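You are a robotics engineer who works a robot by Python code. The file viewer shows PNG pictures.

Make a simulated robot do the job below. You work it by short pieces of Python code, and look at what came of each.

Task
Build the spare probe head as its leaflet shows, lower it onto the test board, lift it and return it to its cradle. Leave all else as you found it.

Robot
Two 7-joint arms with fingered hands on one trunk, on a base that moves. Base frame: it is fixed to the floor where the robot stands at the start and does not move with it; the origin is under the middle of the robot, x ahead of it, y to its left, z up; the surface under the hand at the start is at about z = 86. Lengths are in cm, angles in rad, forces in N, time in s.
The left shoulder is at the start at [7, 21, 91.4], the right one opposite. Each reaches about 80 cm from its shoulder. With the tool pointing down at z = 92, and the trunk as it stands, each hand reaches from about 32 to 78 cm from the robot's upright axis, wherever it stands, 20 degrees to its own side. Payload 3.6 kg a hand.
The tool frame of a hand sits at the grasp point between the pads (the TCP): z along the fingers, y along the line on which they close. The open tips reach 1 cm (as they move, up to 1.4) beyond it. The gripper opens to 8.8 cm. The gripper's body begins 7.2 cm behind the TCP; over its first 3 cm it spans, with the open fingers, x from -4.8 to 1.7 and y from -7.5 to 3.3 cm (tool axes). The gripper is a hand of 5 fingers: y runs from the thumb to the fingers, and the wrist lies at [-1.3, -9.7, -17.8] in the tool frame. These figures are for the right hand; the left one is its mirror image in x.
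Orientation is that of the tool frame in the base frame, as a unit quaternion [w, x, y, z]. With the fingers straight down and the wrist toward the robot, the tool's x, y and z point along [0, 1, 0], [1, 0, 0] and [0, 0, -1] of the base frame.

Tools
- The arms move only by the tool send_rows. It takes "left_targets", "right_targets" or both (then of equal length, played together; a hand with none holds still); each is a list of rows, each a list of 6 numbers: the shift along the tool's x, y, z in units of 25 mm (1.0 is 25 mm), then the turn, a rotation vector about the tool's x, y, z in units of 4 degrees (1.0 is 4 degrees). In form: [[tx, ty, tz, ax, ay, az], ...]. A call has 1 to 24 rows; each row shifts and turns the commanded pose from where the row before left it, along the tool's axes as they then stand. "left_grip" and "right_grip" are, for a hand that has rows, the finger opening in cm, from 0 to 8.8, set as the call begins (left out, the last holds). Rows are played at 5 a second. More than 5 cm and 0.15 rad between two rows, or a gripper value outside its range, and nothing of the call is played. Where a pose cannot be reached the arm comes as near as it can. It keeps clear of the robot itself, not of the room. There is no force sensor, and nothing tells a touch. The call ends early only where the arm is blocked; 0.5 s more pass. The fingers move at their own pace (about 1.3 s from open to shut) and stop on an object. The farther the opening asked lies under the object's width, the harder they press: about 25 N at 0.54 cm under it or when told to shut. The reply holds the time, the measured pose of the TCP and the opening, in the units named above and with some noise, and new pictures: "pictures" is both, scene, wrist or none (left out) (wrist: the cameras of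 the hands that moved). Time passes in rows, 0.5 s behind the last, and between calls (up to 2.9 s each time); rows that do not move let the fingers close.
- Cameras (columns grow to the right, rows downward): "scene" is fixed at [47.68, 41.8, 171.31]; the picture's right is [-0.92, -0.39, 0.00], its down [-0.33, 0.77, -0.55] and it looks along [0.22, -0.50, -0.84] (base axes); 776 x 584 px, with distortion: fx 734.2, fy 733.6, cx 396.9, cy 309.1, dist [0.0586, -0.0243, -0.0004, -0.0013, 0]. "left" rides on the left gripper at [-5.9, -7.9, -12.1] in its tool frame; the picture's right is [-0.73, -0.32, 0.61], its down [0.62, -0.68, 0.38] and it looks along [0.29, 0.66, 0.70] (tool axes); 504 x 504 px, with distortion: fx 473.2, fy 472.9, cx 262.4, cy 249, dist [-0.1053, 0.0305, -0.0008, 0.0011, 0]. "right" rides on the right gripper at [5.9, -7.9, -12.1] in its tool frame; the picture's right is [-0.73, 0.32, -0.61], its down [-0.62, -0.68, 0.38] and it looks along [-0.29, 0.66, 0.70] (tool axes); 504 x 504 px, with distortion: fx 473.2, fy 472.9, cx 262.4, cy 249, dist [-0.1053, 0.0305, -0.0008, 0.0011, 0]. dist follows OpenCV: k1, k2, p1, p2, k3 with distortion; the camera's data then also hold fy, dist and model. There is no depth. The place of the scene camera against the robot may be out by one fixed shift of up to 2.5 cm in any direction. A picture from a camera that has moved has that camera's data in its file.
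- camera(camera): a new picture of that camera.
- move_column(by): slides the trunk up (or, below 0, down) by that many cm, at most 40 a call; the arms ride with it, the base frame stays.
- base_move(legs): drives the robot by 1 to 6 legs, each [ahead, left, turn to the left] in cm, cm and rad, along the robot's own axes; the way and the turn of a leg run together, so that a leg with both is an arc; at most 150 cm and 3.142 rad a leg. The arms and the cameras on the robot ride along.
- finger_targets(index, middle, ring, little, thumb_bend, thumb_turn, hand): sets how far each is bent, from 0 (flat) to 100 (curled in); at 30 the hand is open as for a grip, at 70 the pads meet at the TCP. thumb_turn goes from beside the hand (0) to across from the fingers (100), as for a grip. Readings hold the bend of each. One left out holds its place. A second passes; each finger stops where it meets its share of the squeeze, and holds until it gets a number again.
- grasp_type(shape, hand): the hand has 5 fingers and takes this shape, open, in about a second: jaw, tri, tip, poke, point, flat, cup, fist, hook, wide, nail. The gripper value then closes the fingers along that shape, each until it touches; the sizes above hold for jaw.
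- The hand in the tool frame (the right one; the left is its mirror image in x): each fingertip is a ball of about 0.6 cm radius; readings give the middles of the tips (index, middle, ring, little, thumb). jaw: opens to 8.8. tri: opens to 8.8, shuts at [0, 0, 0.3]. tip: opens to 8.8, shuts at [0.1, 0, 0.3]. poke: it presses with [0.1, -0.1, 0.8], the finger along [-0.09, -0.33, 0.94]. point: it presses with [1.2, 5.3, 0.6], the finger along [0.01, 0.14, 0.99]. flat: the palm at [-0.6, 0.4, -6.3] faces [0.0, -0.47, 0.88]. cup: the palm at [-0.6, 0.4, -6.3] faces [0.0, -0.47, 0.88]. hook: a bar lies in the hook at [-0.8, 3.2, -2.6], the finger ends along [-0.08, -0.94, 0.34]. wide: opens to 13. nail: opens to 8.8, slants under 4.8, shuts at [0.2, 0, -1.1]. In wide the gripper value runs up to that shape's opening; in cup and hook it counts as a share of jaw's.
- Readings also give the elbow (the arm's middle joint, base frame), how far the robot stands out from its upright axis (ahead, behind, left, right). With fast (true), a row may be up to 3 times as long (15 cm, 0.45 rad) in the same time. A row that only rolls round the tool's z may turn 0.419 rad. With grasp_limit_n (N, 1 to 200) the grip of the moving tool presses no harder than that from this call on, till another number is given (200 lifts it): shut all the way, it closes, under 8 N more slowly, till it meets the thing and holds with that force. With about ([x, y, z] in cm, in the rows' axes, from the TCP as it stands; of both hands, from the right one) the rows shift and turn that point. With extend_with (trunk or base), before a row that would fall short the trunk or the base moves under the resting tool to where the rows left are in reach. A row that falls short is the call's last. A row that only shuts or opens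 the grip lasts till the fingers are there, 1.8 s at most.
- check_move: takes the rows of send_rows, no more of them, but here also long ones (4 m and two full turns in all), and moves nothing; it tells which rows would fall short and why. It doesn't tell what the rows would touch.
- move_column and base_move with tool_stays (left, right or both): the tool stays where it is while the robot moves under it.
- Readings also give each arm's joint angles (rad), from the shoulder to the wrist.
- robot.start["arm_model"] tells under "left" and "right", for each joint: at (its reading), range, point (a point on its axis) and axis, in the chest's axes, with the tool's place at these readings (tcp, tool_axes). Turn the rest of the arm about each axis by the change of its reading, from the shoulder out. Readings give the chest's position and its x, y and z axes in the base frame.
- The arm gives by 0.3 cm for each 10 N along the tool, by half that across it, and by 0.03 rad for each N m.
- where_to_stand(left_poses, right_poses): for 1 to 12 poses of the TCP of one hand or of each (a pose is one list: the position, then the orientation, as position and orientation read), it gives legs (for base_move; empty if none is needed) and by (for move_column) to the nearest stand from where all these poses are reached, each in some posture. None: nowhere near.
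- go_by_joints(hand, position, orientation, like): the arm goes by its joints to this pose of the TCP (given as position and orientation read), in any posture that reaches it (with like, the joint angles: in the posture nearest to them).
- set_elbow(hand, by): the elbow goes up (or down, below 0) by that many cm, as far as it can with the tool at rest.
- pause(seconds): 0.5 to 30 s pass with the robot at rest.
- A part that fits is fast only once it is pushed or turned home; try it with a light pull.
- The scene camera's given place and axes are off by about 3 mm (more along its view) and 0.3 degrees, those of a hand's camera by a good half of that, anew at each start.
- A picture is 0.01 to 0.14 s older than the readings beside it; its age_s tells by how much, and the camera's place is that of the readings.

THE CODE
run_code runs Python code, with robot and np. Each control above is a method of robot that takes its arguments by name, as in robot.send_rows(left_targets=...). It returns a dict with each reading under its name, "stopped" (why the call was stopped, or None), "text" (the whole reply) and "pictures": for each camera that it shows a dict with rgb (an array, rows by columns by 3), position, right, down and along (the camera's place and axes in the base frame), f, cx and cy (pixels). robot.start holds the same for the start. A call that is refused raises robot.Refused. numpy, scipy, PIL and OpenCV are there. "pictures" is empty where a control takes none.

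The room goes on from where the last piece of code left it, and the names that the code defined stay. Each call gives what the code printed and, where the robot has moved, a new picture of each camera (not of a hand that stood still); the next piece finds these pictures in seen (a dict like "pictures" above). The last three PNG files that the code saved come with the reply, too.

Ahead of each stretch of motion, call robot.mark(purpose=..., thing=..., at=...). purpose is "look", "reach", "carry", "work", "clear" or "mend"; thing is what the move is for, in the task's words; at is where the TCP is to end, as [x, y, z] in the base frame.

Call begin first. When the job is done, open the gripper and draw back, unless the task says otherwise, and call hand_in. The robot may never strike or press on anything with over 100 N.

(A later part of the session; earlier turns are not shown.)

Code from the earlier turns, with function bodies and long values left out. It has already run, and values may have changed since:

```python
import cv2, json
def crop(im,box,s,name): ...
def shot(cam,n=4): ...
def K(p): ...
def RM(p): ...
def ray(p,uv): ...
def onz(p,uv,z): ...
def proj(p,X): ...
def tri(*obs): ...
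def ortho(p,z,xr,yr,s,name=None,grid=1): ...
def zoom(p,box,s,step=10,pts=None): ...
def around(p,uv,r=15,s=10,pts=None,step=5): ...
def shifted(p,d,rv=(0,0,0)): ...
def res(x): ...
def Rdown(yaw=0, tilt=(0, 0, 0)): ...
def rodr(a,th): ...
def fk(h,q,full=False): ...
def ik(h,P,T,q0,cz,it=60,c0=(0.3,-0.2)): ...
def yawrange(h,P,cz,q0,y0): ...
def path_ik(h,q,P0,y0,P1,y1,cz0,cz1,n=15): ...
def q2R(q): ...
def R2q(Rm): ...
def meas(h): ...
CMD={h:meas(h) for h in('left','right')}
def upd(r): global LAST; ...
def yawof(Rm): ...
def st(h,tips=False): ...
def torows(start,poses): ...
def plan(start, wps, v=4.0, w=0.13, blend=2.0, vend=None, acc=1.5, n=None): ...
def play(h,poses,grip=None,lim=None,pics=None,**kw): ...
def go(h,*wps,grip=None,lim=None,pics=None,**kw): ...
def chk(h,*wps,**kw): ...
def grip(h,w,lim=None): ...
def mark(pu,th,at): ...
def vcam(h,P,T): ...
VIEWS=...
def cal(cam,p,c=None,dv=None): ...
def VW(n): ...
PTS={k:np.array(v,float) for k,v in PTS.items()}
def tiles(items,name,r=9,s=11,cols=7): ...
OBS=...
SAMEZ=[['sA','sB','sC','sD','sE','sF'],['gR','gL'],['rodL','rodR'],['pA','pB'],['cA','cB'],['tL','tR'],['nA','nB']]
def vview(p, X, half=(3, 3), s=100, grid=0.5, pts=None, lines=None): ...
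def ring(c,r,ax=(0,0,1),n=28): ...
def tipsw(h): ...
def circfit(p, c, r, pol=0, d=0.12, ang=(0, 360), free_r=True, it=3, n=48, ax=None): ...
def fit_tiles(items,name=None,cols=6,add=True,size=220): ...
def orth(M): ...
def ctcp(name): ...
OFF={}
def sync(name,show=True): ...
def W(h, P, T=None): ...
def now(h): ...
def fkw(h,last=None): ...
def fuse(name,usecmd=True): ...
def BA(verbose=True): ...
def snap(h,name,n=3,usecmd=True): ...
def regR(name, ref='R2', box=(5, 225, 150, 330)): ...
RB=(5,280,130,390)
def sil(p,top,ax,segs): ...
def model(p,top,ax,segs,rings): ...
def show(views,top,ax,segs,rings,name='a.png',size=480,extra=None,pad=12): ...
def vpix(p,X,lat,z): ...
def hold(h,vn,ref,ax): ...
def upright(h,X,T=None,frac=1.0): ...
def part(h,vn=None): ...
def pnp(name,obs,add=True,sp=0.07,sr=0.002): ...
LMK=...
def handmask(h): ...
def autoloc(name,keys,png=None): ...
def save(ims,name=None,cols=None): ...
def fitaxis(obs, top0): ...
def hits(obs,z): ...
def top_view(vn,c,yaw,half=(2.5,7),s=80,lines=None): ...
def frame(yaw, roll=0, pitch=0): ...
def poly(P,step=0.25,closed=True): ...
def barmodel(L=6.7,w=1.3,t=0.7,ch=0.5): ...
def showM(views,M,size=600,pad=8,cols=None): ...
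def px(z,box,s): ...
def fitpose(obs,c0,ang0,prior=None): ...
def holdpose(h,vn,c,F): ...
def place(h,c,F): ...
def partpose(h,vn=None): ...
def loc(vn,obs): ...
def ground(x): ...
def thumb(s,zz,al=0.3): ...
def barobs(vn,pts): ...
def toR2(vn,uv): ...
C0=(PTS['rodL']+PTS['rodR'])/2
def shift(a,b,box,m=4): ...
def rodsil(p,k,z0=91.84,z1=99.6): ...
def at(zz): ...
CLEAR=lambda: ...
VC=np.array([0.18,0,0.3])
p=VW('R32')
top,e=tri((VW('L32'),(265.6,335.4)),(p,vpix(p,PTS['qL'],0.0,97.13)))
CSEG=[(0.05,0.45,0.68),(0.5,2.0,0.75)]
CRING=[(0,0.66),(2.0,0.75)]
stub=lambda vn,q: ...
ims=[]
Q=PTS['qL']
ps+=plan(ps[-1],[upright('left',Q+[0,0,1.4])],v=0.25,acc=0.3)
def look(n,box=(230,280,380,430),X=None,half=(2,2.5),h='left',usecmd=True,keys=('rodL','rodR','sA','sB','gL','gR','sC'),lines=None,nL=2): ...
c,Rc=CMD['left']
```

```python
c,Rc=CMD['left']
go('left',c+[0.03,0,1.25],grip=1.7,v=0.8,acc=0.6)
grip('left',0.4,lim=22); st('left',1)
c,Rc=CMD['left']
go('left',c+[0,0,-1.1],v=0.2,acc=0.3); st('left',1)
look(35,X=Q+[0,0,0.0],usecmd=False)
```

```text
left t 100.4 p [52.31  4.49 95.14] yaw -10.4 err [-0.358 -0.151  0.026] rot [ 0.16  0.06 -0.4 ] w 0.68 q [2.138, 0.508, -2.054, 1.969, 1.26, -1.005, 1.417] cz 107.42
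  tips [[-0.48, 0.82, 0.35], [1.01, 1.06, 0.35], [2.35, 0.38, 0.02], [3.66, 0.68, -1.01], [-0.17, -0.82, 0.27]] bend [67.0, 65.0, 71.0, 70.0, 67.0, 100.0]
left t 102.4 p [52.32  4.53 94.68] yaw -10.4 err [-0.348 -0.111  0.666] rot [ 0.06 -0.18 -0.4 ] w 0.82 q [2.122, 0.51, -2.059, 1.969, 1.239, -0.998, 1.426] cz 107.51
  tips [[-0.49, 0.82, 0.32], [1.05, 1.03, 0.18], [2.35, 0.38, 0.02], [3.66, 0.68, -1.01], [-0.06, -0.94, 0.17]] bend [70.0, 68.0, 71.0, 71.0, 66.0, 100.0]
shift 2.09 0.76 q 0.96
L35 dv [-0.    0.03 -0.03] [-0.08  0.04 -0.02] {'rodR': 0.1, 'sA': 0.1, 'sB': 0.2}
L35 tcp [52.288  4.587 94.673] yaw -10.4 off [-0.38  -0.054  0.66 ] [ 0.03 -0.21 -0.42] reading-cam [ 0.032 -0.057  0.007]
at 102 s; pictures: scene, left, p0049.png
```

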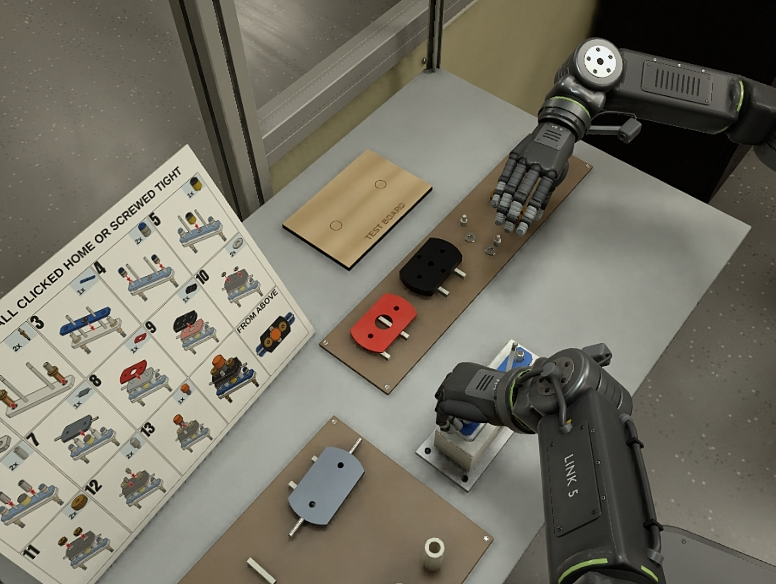

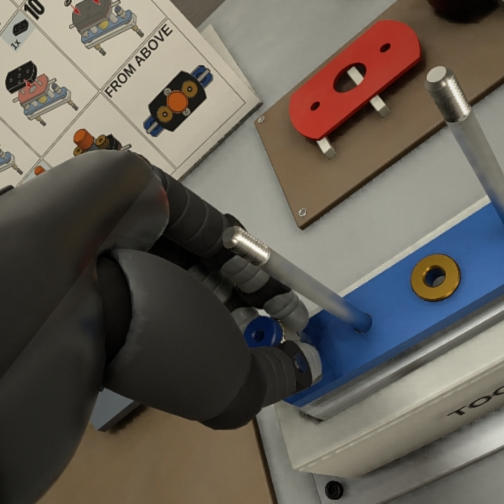

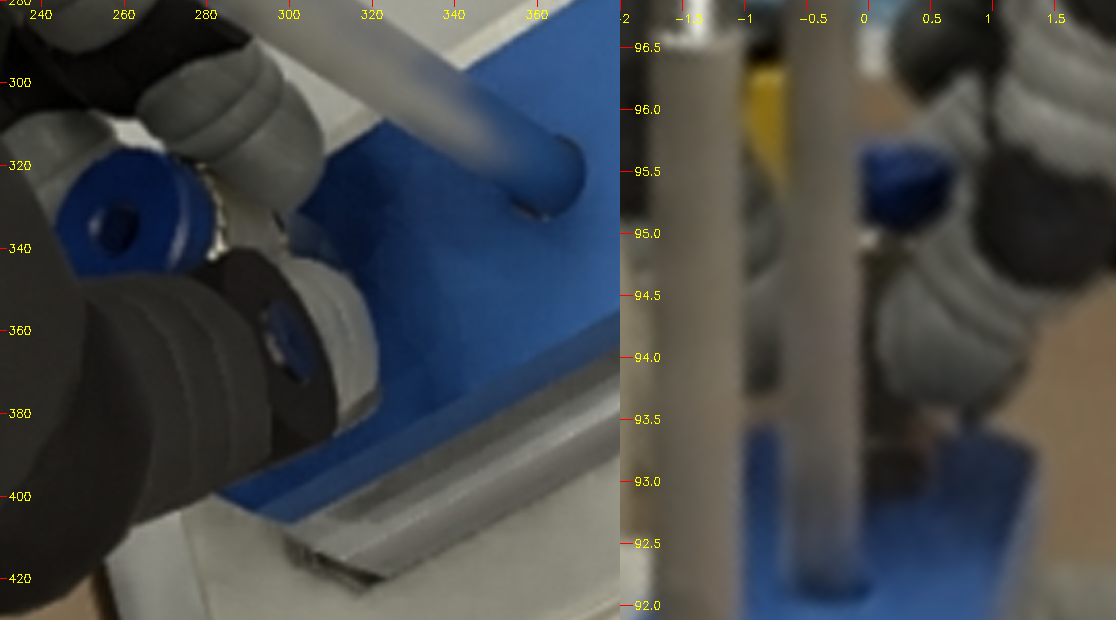

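```python
def rot_crop(vn,c,half,ang,s):
    M=cv2.getRotationMatrix2D((float(c[0]),float(c[1])),ang,s); M[:,2]+=np.array([half*s,half*s])-np.array(c,float)
    return cv2.warpAffine(VIEWS[vn][1]['rgb'],M,(int(2*half*s),int(2*half*s)),flags=cv2.INTER_LANCZOS4)
save([rot_crop('L30',(140,62),62,-35,5),rot_crop('L12',(60,95),62,-38,5),rot_crop('L16',(95,45),62,-40,5)])
```

```text
at 102 s; pictures: p0050.png
```

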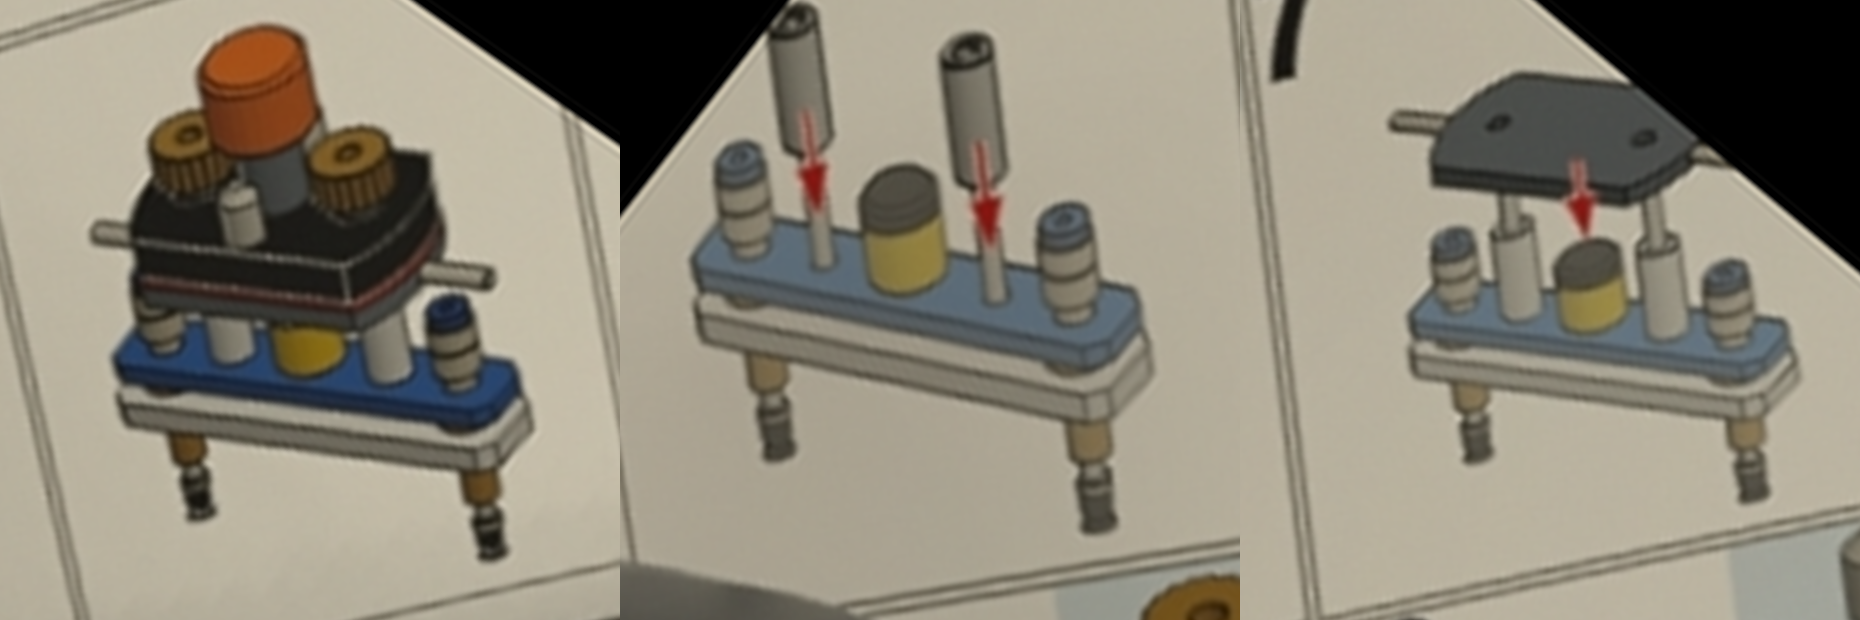

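```python
c,Rc=CMD['left']
go('left',c+[0,0,1.15],v=0.3,acc=0.3); st('left',1)
look(36,X=Q+[0,0,-0.5],usecmd=False,box=(230,260,420,450),half=(2.5,2.5))
save([vview(VW(n),Q+[0,0,-0.5],(2.5,2.5),124) for n in('R35','R30')]+[zoom(VW('L35'),(230,260,420,450),3.26,20)])
```

```text
left t 104.0 p [52.48  4.64 95.19] yaw -10.2 err [-0.188 -0.001  0.026] rot [ 0.24  0.13 -0.23] w 0.64 q [2.133, 0.513, -2.049, 1.963, 1.262, -1.009, 1.405] cz 107.31
  tips [[-0.49, 0.82, 0.32], [0.89, 1.1, 0.38], [2.35, 0.38, 0.02], [3.66, 0.68, -1.01], [-0.06, -0.94, 0.17]] bend [69.0, 65.0, 71.0, 71.0, 67.0, 100.0]
shift 0.33 0.24 q 0.96
L36 dv [-0.13 -0.02 -0.05] [-0.15  0.21 -0.03] {'rodR': 0.2, 'sA': 0.1, 'sB': 0.7}
L36 tcp [52.376  4.718 95.22 ] yaw -10.2 off [-0.291  0.077  0.056] [ 0.29 -0.1  -0.25] reading-cam [ 0.104 -0.078 -0.03 ]
at 104 s; pictures: scene, left, p0051.png, p0052.png
```

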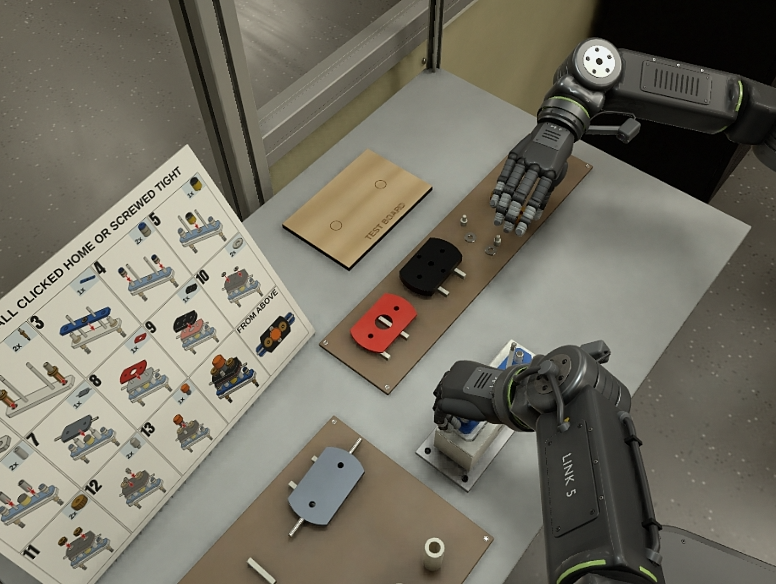

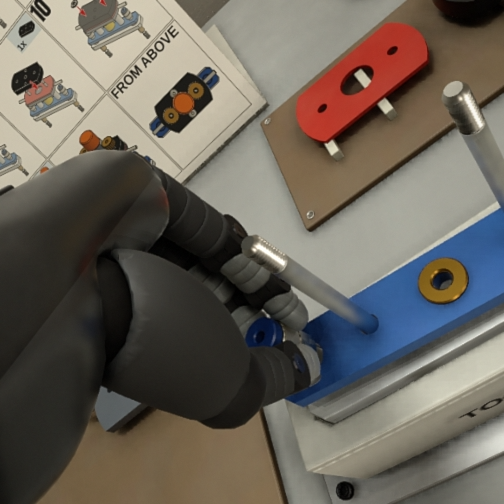

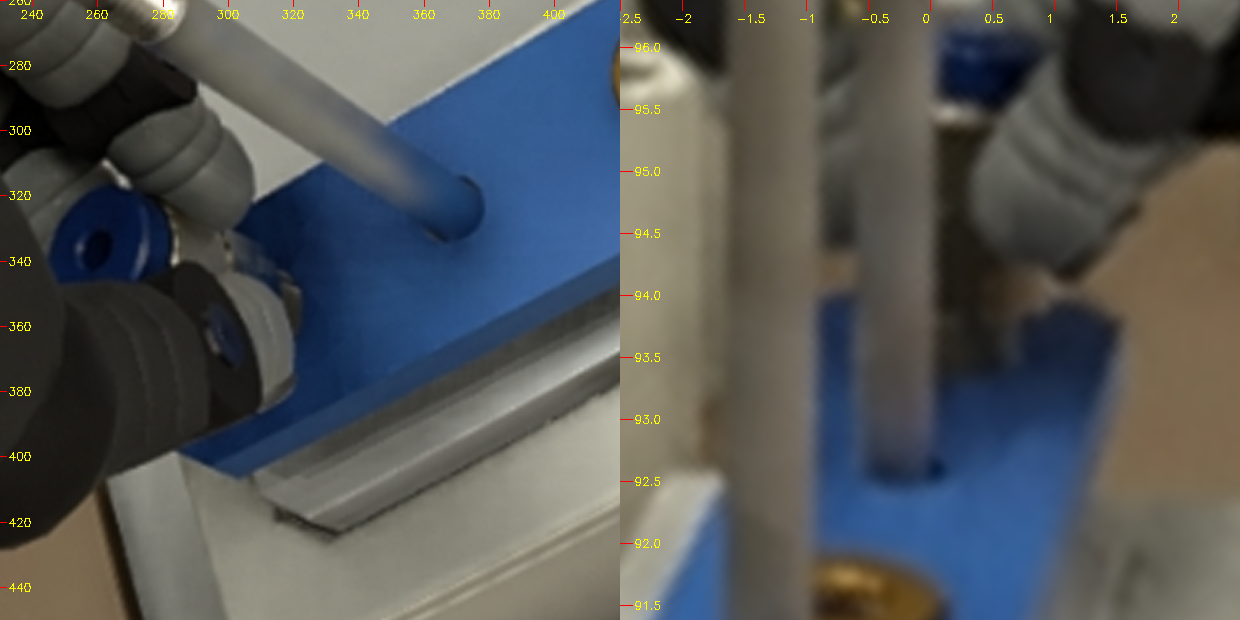

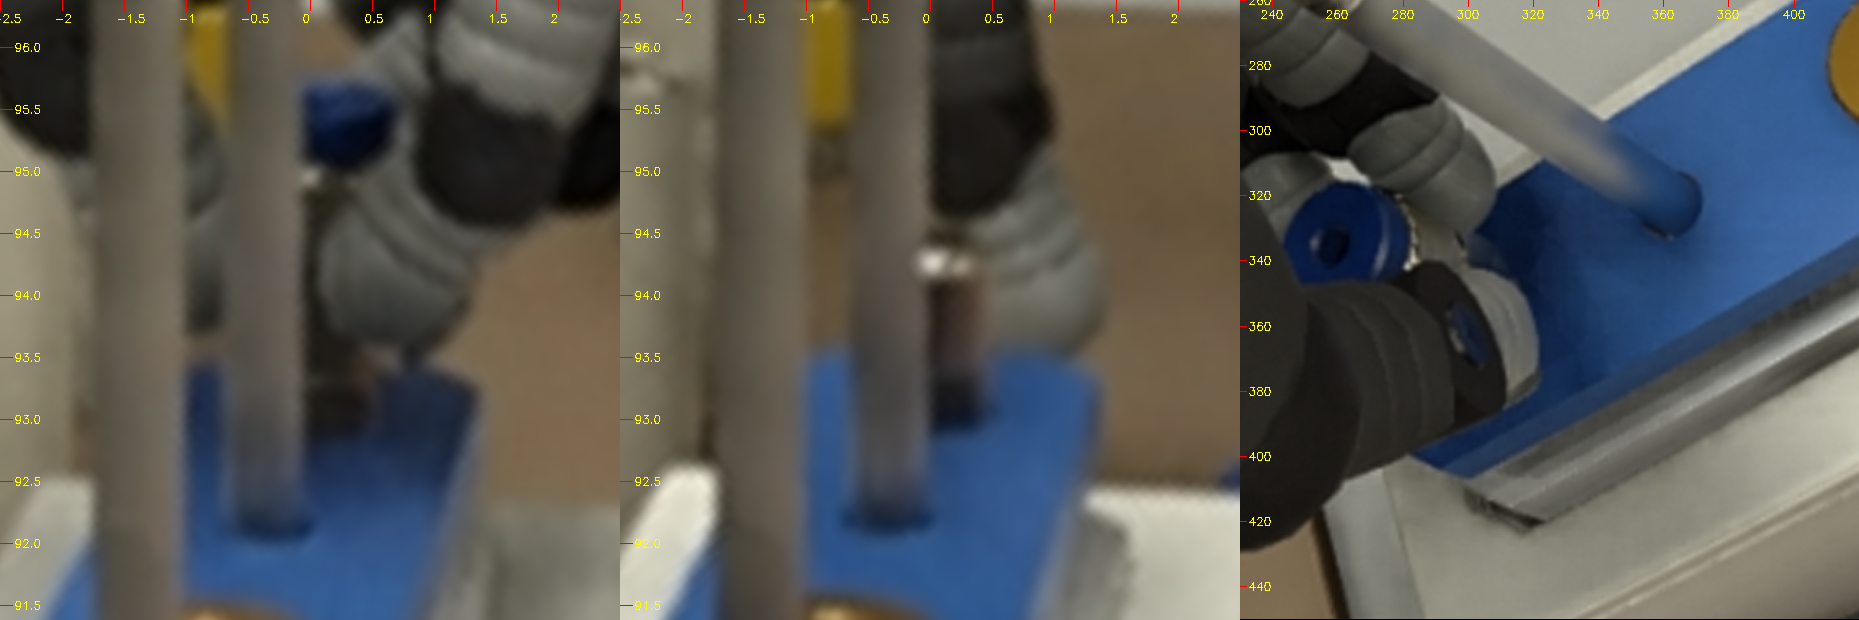

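```python
c,Rc=CMD['left']
go('left',c+[-0.05,-0.03,-0.62],v=0.3,acc=0.3)
mark('clear','first blue fitting',[52.3,4.6,101])
grip('left',2.7)
PTS['cB']=np.array([65.62,33.62,88.66])
T3=Rdown(10); GC=np.r_[PTS['cB'][:2],87.78]-T3@VC
mark('reach','second blue fitting',GC)
c,Rc=CMD['left']; OFF['left']=(np.array([-0.12,0.05,0.08]),np.eye(3))
ps=plan(CMD['left'],[(c+[0,0.2,3.0],Rc),(c+[1,4,4],Rc),W('left',GC+[-1,-2,7],T3),W('left',GC+[0,0,5],T3),W('left',GC+[0,0,2.6],T3)],v=3.8,blend=1.6)
play('left',ps); st('left',1)
snap('left','L37',2); snap('right','R37',3); regR('R37',box=RB); snap('scene','S12',3); sync('L37')
fit_tiles([('cB','L37',0.68,dict(d=0.3))],None,add=False)
save([zoom(VW('L37'),(150,200,504,504),1.9,20,pts=proj(VW('L37'),ring(PTS['cB'],0.68))),vview(VW('R37'),Q+[0,0,-0.5],(2.5,2.5),124),zoom(VW('S12'),(450,335,540,440),6,10)])
```

```text
left t 110.3 p [65.59 33.37 90.56] yaw 10.1 err [-0.181 -0.023 -0.04 ] rot [-0.32 -0.03  0.14] w 2.75 q [1.941, 0.846, -2.126, 1.372, 1.403, -0.855, 0.822] cz 107.17
  tips [[-0.66, 1.87, 0.38], [0.92, 1.94, 0.29], [2.36, 2.03, -0.06], [3.65, 2.2, -1.0], [0.0, -2.01, 0.19]] bend [58.0, 58.0, 58.0, 57.0, 57.0, 100.0]
shift 0.36 0.75 q 0.97
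L37 tcp [65.615 33.439 90.582] yaw 10.1 off [-0.156  0.046 -0.018] [-0.19  0.03  0.07] reading-cam [-0.025 -0.069 -0.022]
cB L37 d [-0.11 -0.04] r 0.73 [312.  357.6]
at 110 s; pictures: scene, left, p0053.png
```

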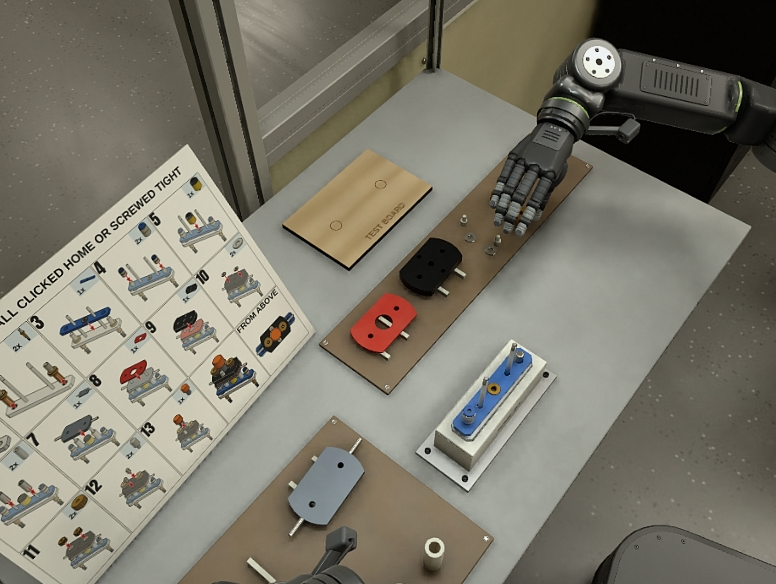

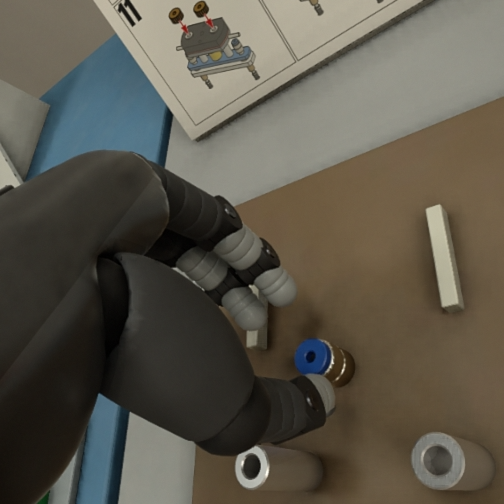

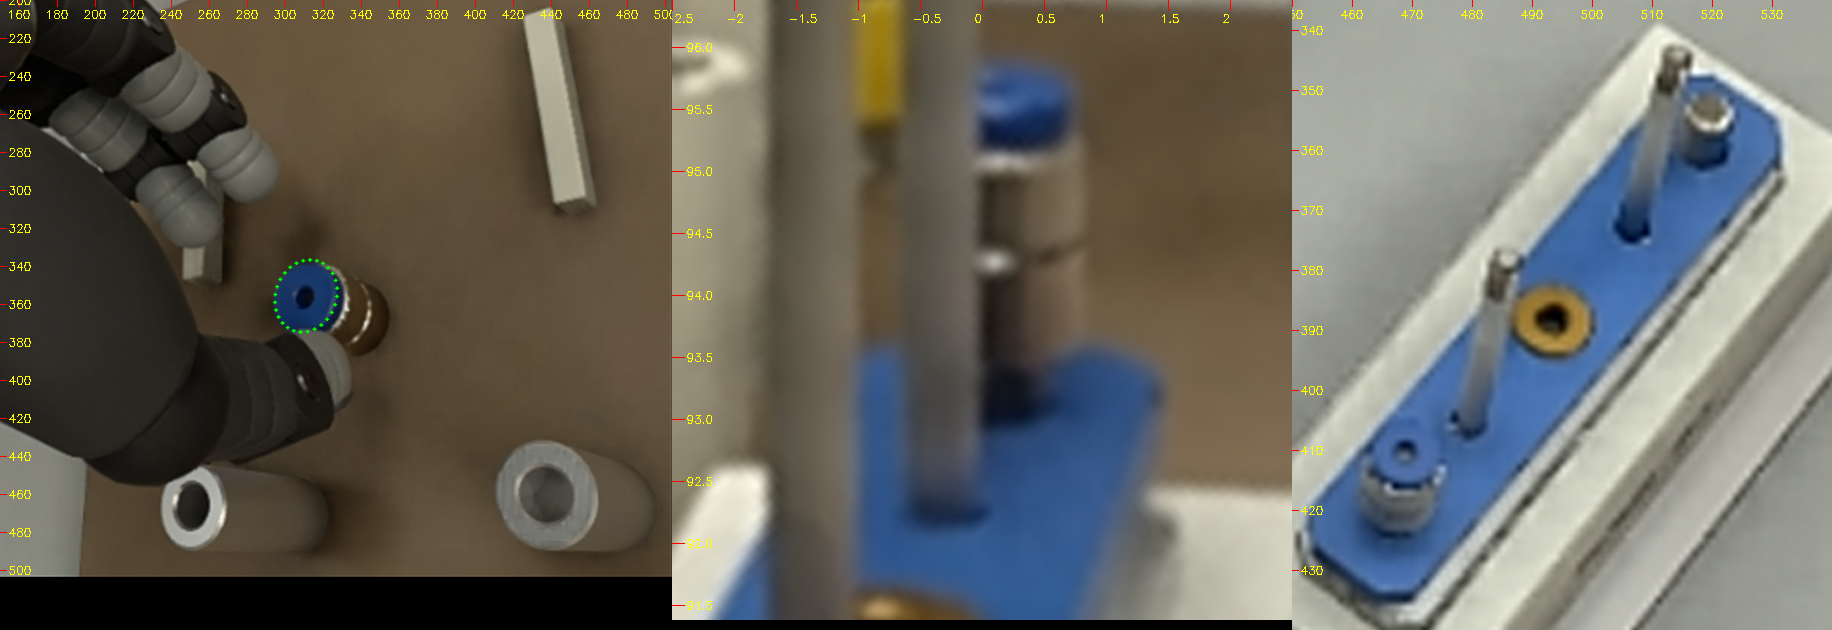

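```python
go('left',W('left',GC+[-0.05,0,0],T3),v=1.2,acc=0.8)
grip('left',0.8,lim=10); st('left',1)
mark('carry','second blue fitting',[49.4,-5.3,95])
c=CMD['left'][0]; T4=Rdown(-42); Q=PTS['qR']; OFF['left']=(np.array([-0.1,-0.1,0.08]),np.eye(3))
tg=np.r_[Q[:2],94.38+1.1+0.8]-T4@VC
ps=plan(CMD['left'],[c+[0,0,2.5],c+[-2,-4,13],W('left',tg+[0,0,6.8],T4),W('left',tg,T4)],v=3.6,acc=1.2,blend=3)
print([p[0].round(1).tolist() for p in ps])
play('left',ps); st('left',1)
snap('left','L38',3); snap('right','R38',3); regR('R38',box=RB); snap('scene','S13',4)
PTS['tLc']=PTS['tL']; LMK['tR']=(0.95,dict(d=0.3)); LMK['tL']=(0.95,dict(d=0.3))
o=autoloc('L38',['sA','sB','tR'],1); sync('L38')
save([zoom(VW('L38'),(230,280,380,430),4.5,10),vview(VW('R38'),Q+[0,0,1.2],(2,2.5),135),zoom(VW('S13'),(500,330,540,370),14,5)])
```

```text
left t 113.0 p [65.6  33.39 88.24] yaw 10.0 err [-0.157 -0.006  0.142] rot [0.03 0.29 0.05] w 0.98 q [1.895, 0.841, -2.133, 1.374, 1.356, -0.824, 0.859] cz 107.17
  tips [[-0.47, 0.84, 0.29], [0.95, 1.09, 0.43], [2.36, 0.49, 0.03], [3.5, 0.71, -1.0], [-0.07, -0.93, 0.11]] bend [68.0, 65.0, 70.0, 70.0, 65.0, 100.0]
[[65.8, 33.4, 89.0], [65.6, 33.1, 91.2], [65.0, 32.0, 94.4], [64.4, 30.7, 97.6], [63.7, 29.1, 100.3], [62.5, 26.3, 101.3], [61.1, 23.0, 101.5], [59.8, 19.7, 101.7], [58.4, 16.5, 101.9], [57.1, 13.2, 102.1], [55.8, 9.9, 102.3], [54.4, 6.6, 102.5], [53.1, 3.3, 102.8], [51.7, 0.0, 103.0], [50.4, -3.2, 103.1], [49.7, -4.9, 102.0], [49.5, -5.2, 100.0], [49.5, -5.2, 98.2], [49.5, -5.2, 97.0], [49.5, -5.2, 96.5]]
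left t 117.6 p [49.6  -5.27 96.62] yaw -42.0 err [ 0.053 -0.024  0.12 ] rot [ 0.09 -0.21  0.01] w 0.95 q [2.046, 0.368, -1.89, 1.833, 1.484, -0.843, 0.846] cz 107.47
  tips [[-0.5, 0.76, 0.38], [0.86, 1.0, 0.34], [2.36, 0.49, 0.03], [3.5, 0.71, -1.0], [-0.11, -1.15, 0.26]] bend [69.0, 66.0, 70.0, 70.0, 65.0, 100.0]
shift 0.84 -0.03 q 0.89
L38 dv [ 0.   -0.03  0.02] [-0.08 -0.03 -0.09] {'sB': 0.1, 'tR': 0.2}
L38 tcp [49.531 -5.28  96.581] yaw -42.1 off [-0.016 -0.034  0.081] [ 0.06 -0.16 -0.1 ] reading-cam [0.069 0.01  0.039]
at 118 s; pictures: scene, left, p0054.png, p0055.png
```

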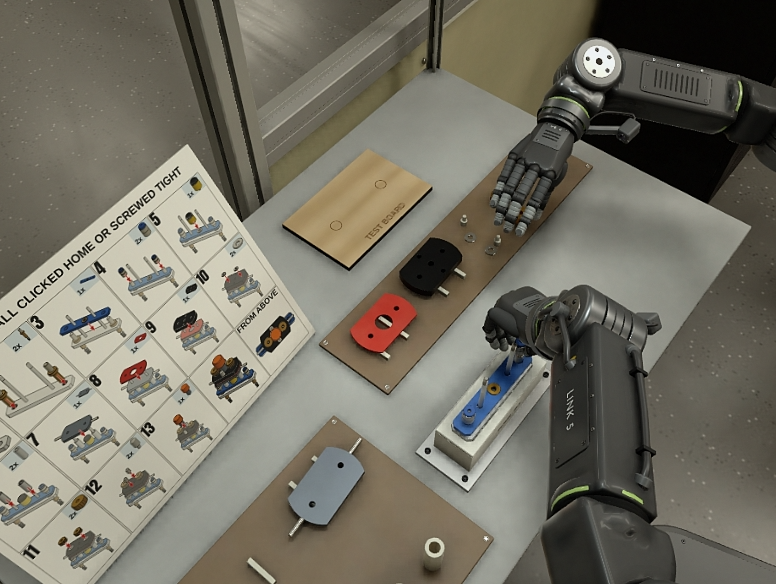

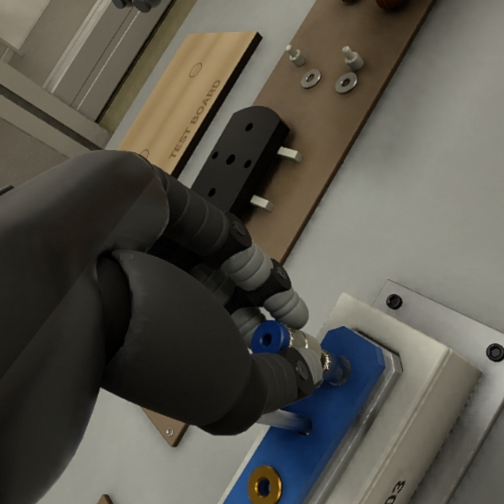

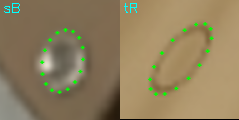

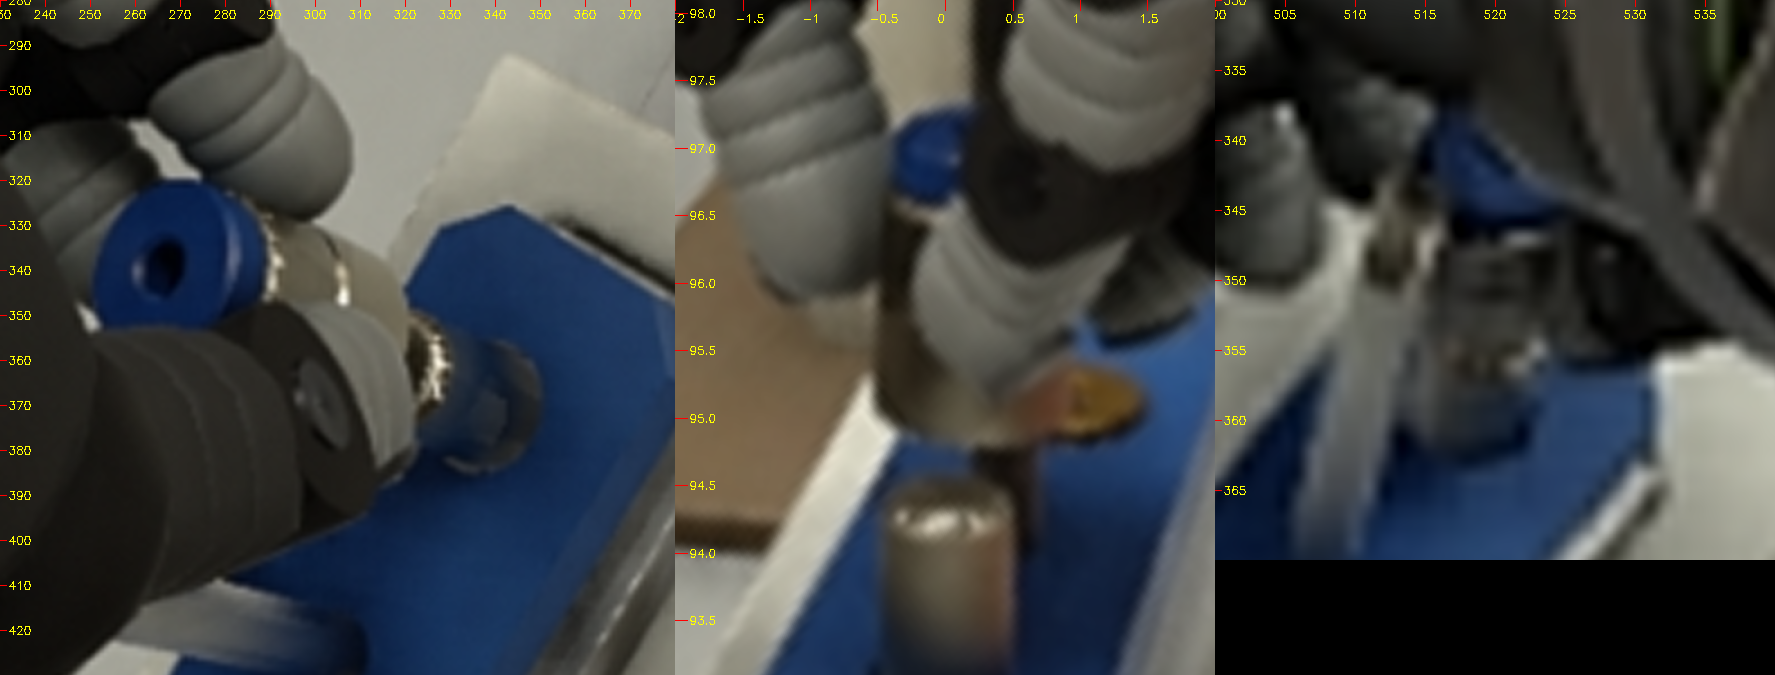

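```python
p=VW('R38')
top,e=tri((VW('L38'),(265.3,340)),(p,vpix(p,Q,0.25,97.1))); print(top,e,Q)
def ov(items,top,ax,SEG,RNG,extra=None):
    ims=[]
    for vn,box,s in items:
        M=model(VW(vn),top,ax,SEG,RNG)
        if extra: M=np.r_[M,extra(vn)]
        ims.append(zoom(VW(vn),box,s,10,pts=proj(VW(vn),M)))
    save(ims)
ov((('L38',(240,300,360,410),6),('R38',(65,175,135,245),9.4)),top,[0,0,1],CSEG,CRING,lambda vn:stub(vn,Q))
```

```text
[49.837 -5.068 97.053] [array([0.2, 0. ]), array([ 0.1, -0. ])] [49.567 -5.212 94.396]
at 118 s; pictures: p0056.png
```

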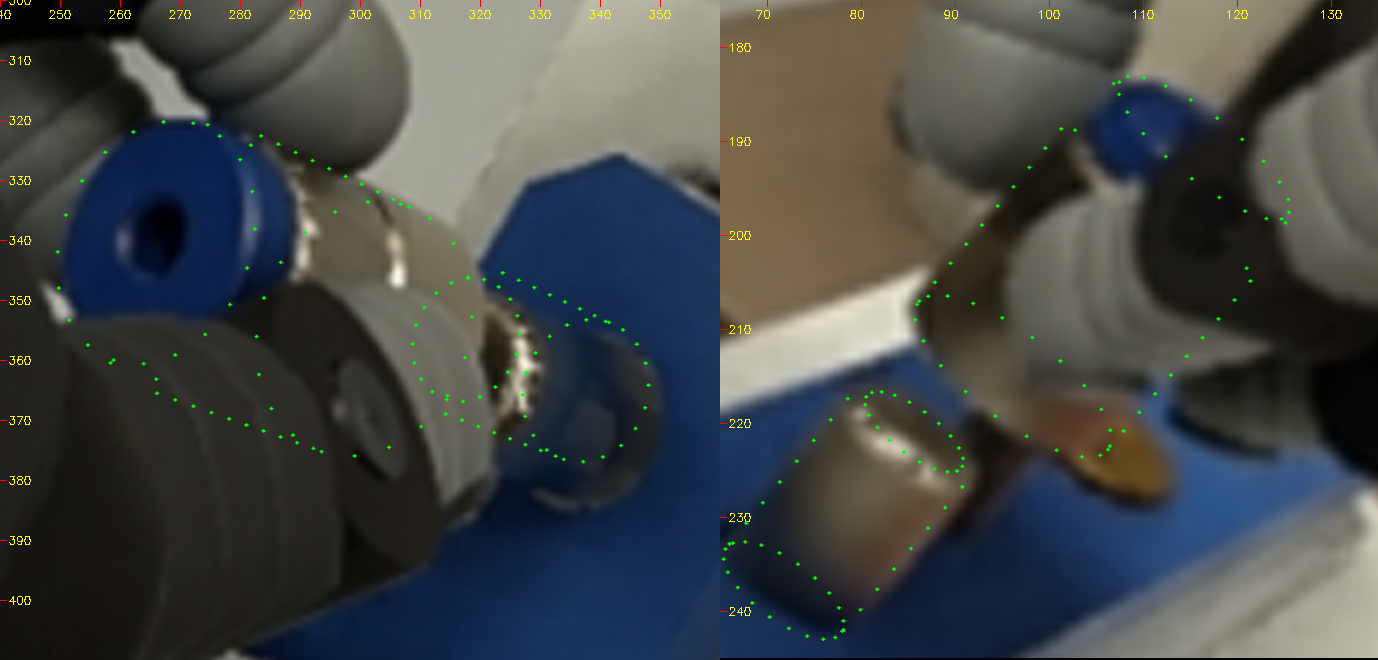

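```python
hold('left','L38',top,[0,0,1]); Q2=Q+[0.03,0.14,0]
ps=plan(CMD['left'],[upright('left',Q2+[0,0,2.25])],v=0.3,w=0.03,acc=0.4)
ps+=plan(ps[-1],[upright('left',Q2+[0,0,1.35])],v=0.25,acc=0.3)
play('left',ps); st('left',1)
look(39,X=Q+[0,0,0.5],keys=('sB','tR'))
print(part('left','L39'))
```

```text
held (array([ 0.363,  0.086, -0.472]), array([ 0.003,  0.001, -1.   ]))
left t 119.8 p [49.02 -5.45 95.54] yaw -42.0 err [-0.287 -0.201  0.347] rot [-0.01 -0.26  0.01] w 1.0 q [2.03, 0.367, -1.902, 1.857, 1.436, -0.834, 0.89] cz 107.35
  tips [[-0.48, 0.63, 0.22], [0.88, 0.96, 0.29], [2.36, 0.49, 0.03], [3.5, 0.71, -1.0], [-0.12, -1.21, 0.17]] bend [70.0, 68.0, 70.0, 70.0, 65.0, 100.0]
shift 1.09 0.33 q 0.88
L39 dv [-0.02 -0.    0.06] [-0.12  0.03 -0.03] {'sB': 0.1, 'tR': 0.2}
L39 tcp [49.098 -5.388 95.51 ] yaw -42.1 off [-0.208 -0.138  0.317] [-0.06 -0.25 -0.06] reading-cam [-0.078 -0.062  0.03 ]
(array([49.404, -5.175, 95.982]), array([-0.002,  0.002,  1.   ]))
at 120 s; pictures: scene, left, p0057.png
```

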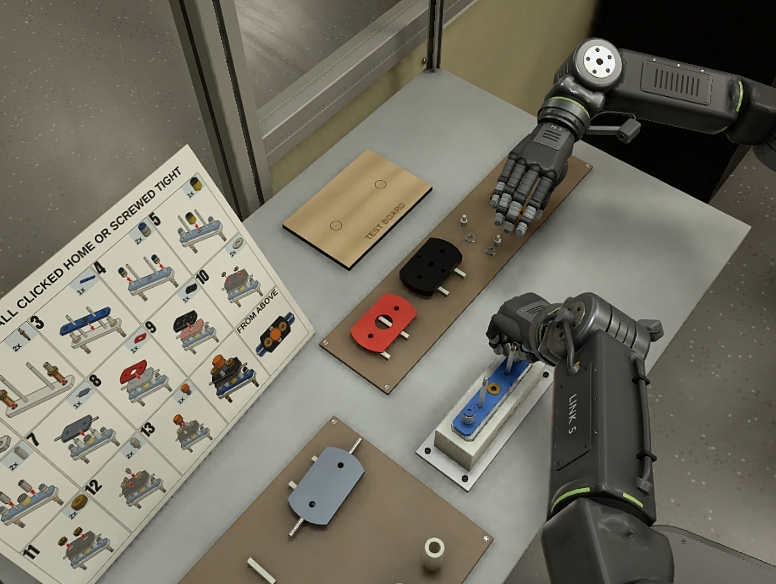

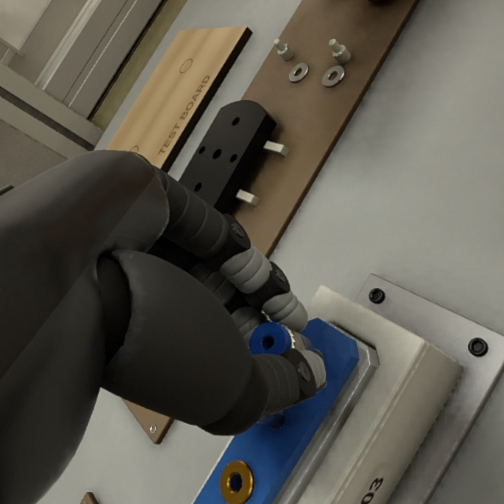

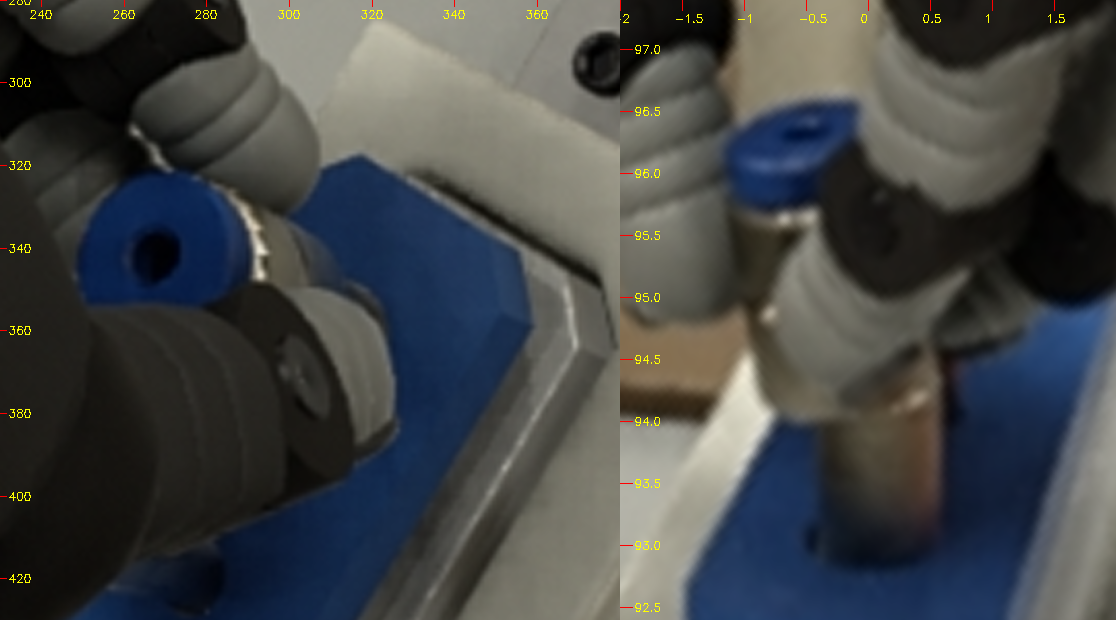

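```python
mark('mend','second blue fitting',[49.5,-5.3,95.5])
c,Rc=CMD['left']
go('left',c+[0.12,0.02,0.22],c+[0.35,0.05,0.2],v=0.2,acc=0.3,blend=0.05); st('left',1)
look(40,X=Q+[0,0,0.5],keys=('sB','tR'))
```

```text
left t 120.8 p [49.41 -5.35 95.64] yaw -42.1 err [-0.247 -0.151  0.247] rot [-0.16 -0.2  -0.1 ] w 1.01 q [2.028, 0.368, -1.899, 1.845, 1.447, -0.834, 0.871] cz 107.35
  tips [[-0.57, 0.81, 0.27], [1.04, 1.02, 0.23], [2.36, 0.49, 0.03], [3.5, 0.71, -1.0], [-0.13, -1.09, 0.25]] bend [70.0, 67.0, 70.0, 70.0, 65.0, 100.0]
shift 1.22 0.62 q 0.87
L40 dv [-0.05  0.01  0.05] [-0.09 -0.02 -0.07] {'sB': 0.2, 'tR': 0.4}
L40 tcp [49.395 -5.275 95.607] yaw -42.2 off [-0.262 -0.076  0.214] [-0.06 -0.17 -0.15] reading-cam [ 0.015 -0.075  0.033]
at 121 s; pictures: scene, left, p0058.png
```

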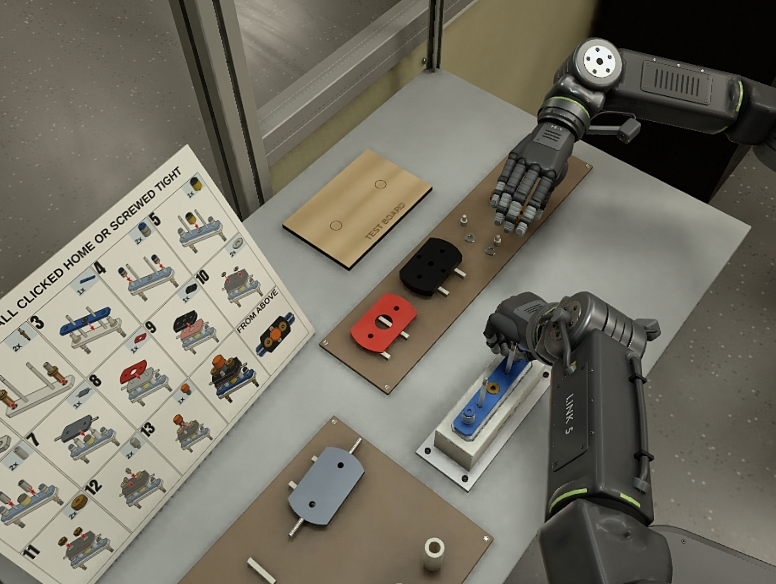

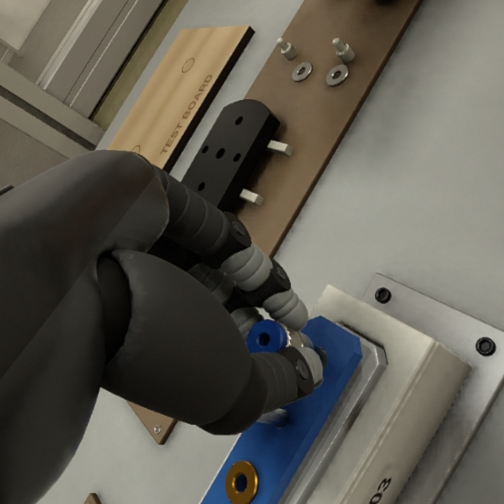

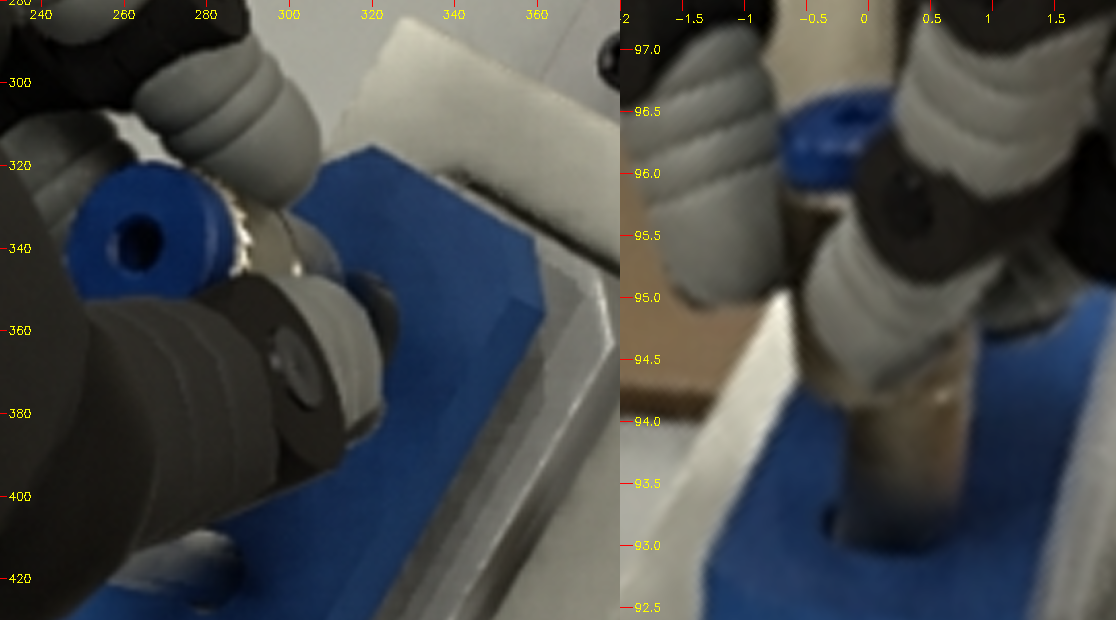

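```python
c,Rc=CMD['left']
go('left',c+[-0.05,0,0.65],v=0.3,acc=0.3); st('left',1)
look(41,X=Q+[0,0,0.8],keys=('sB','tR'),nL=3); snap('scene','S14',3)
save(zoom(VW('S14'),(500,330,540,370),12,5))
```

```text
left t 122.2 p [49.47 -5.17 96.12] yaw -42.0 err [-0.137  0.029  0.077] rot [ 0.05 -0.1   0.01] w 1.02 q [2.033, 0.37, -1.89, 1.841, 1.466, -0.845, 0.859] cz 107.26
  tips [[-0.57, 0.81, 0.27], [1.04, 1.02, 0.23], [2.36, 0.49, 0.03], [3.5, 0.71, -1.0], [-0.11, -0.96, 0.09]] bend [70.0, 67.0, 70.0, 70.0, 64.0, 100.0]
shift 0.77 0.11 q 0.89
L41 dv [-0.05 -0.01  0.02] [-0.07 -0.08 -0.1 ] {'sB': 0.1, 'tR': 0.3}
L41 tcp [49.428 -5.242 96.064] yaw -42.1 off [-0.179 -0.042  0.021] [ 0.07 -0.   -0.12] reading-cam [0.042 0.072 0.056]
at 122 s; pictures: scene, left, p0059.png, p0060.png
```

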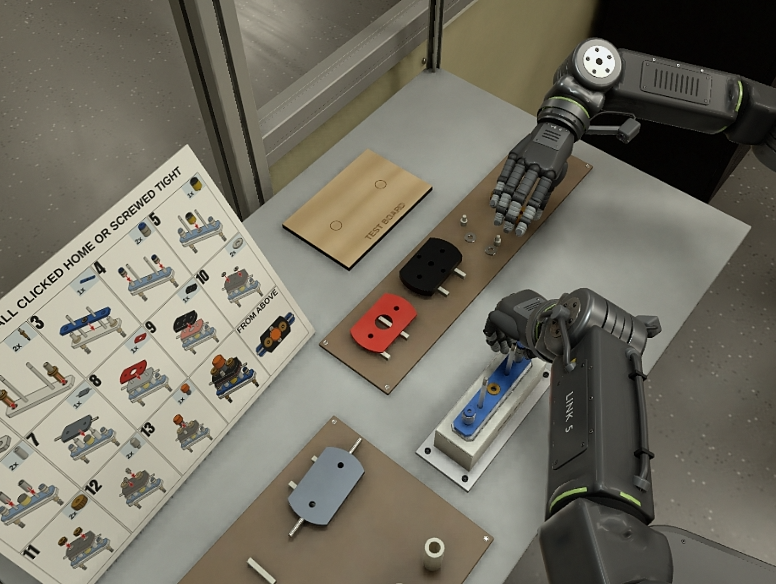

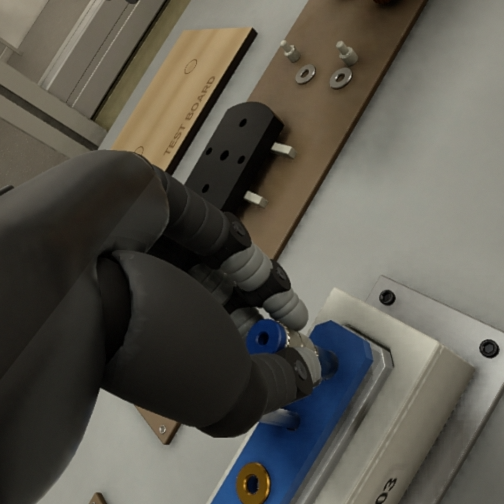

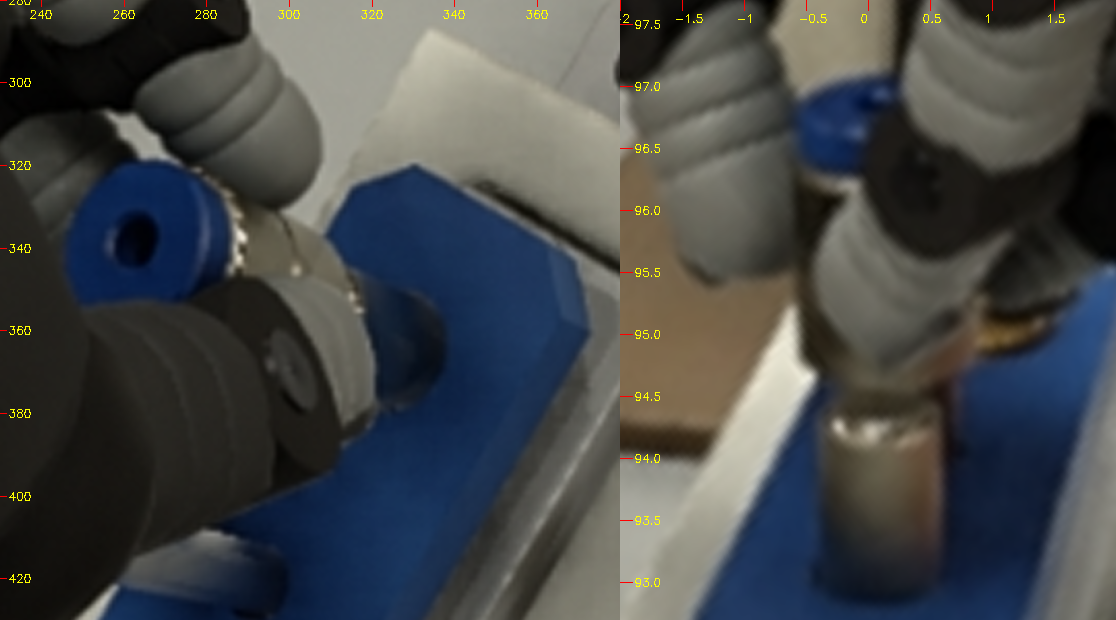

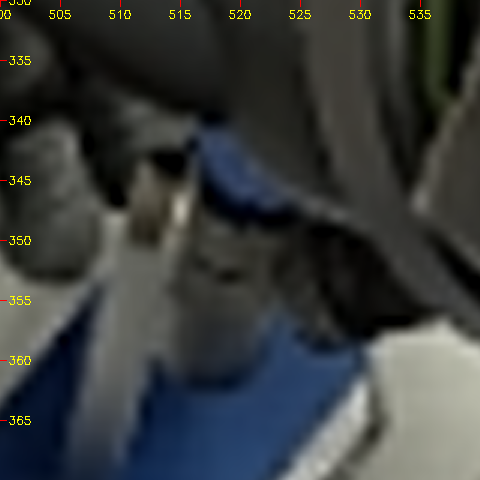

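```python
p=VW('R41')
top,e=tri((VW('L41'),(262.7,337.8)),(p,vpix(p,Q,0.1,96.83))); print(top,e)
ax=np.array([-0.04,-0.06,1]); ax/=np.linalg.norm(ax); print('bottom',top-2*ax)
Q3=Q+[0.11,0.12,0]; print(Q3)
ov((('L41',(240,305,345,395),7.3),('R41',(65,175,135,245),9.4)),top,ax,CSEG,CRING,lambda vn:stub(vn,Q3))
```

```text
[49.678 -5.056 96.774] [array([-0.1, -0. ]), array([-0.1,  0. ])]
bottom [49.758 -4.936 94.779]
[49.677 -5.092 94.396]
at 122 s; pictures: p0061.png
```

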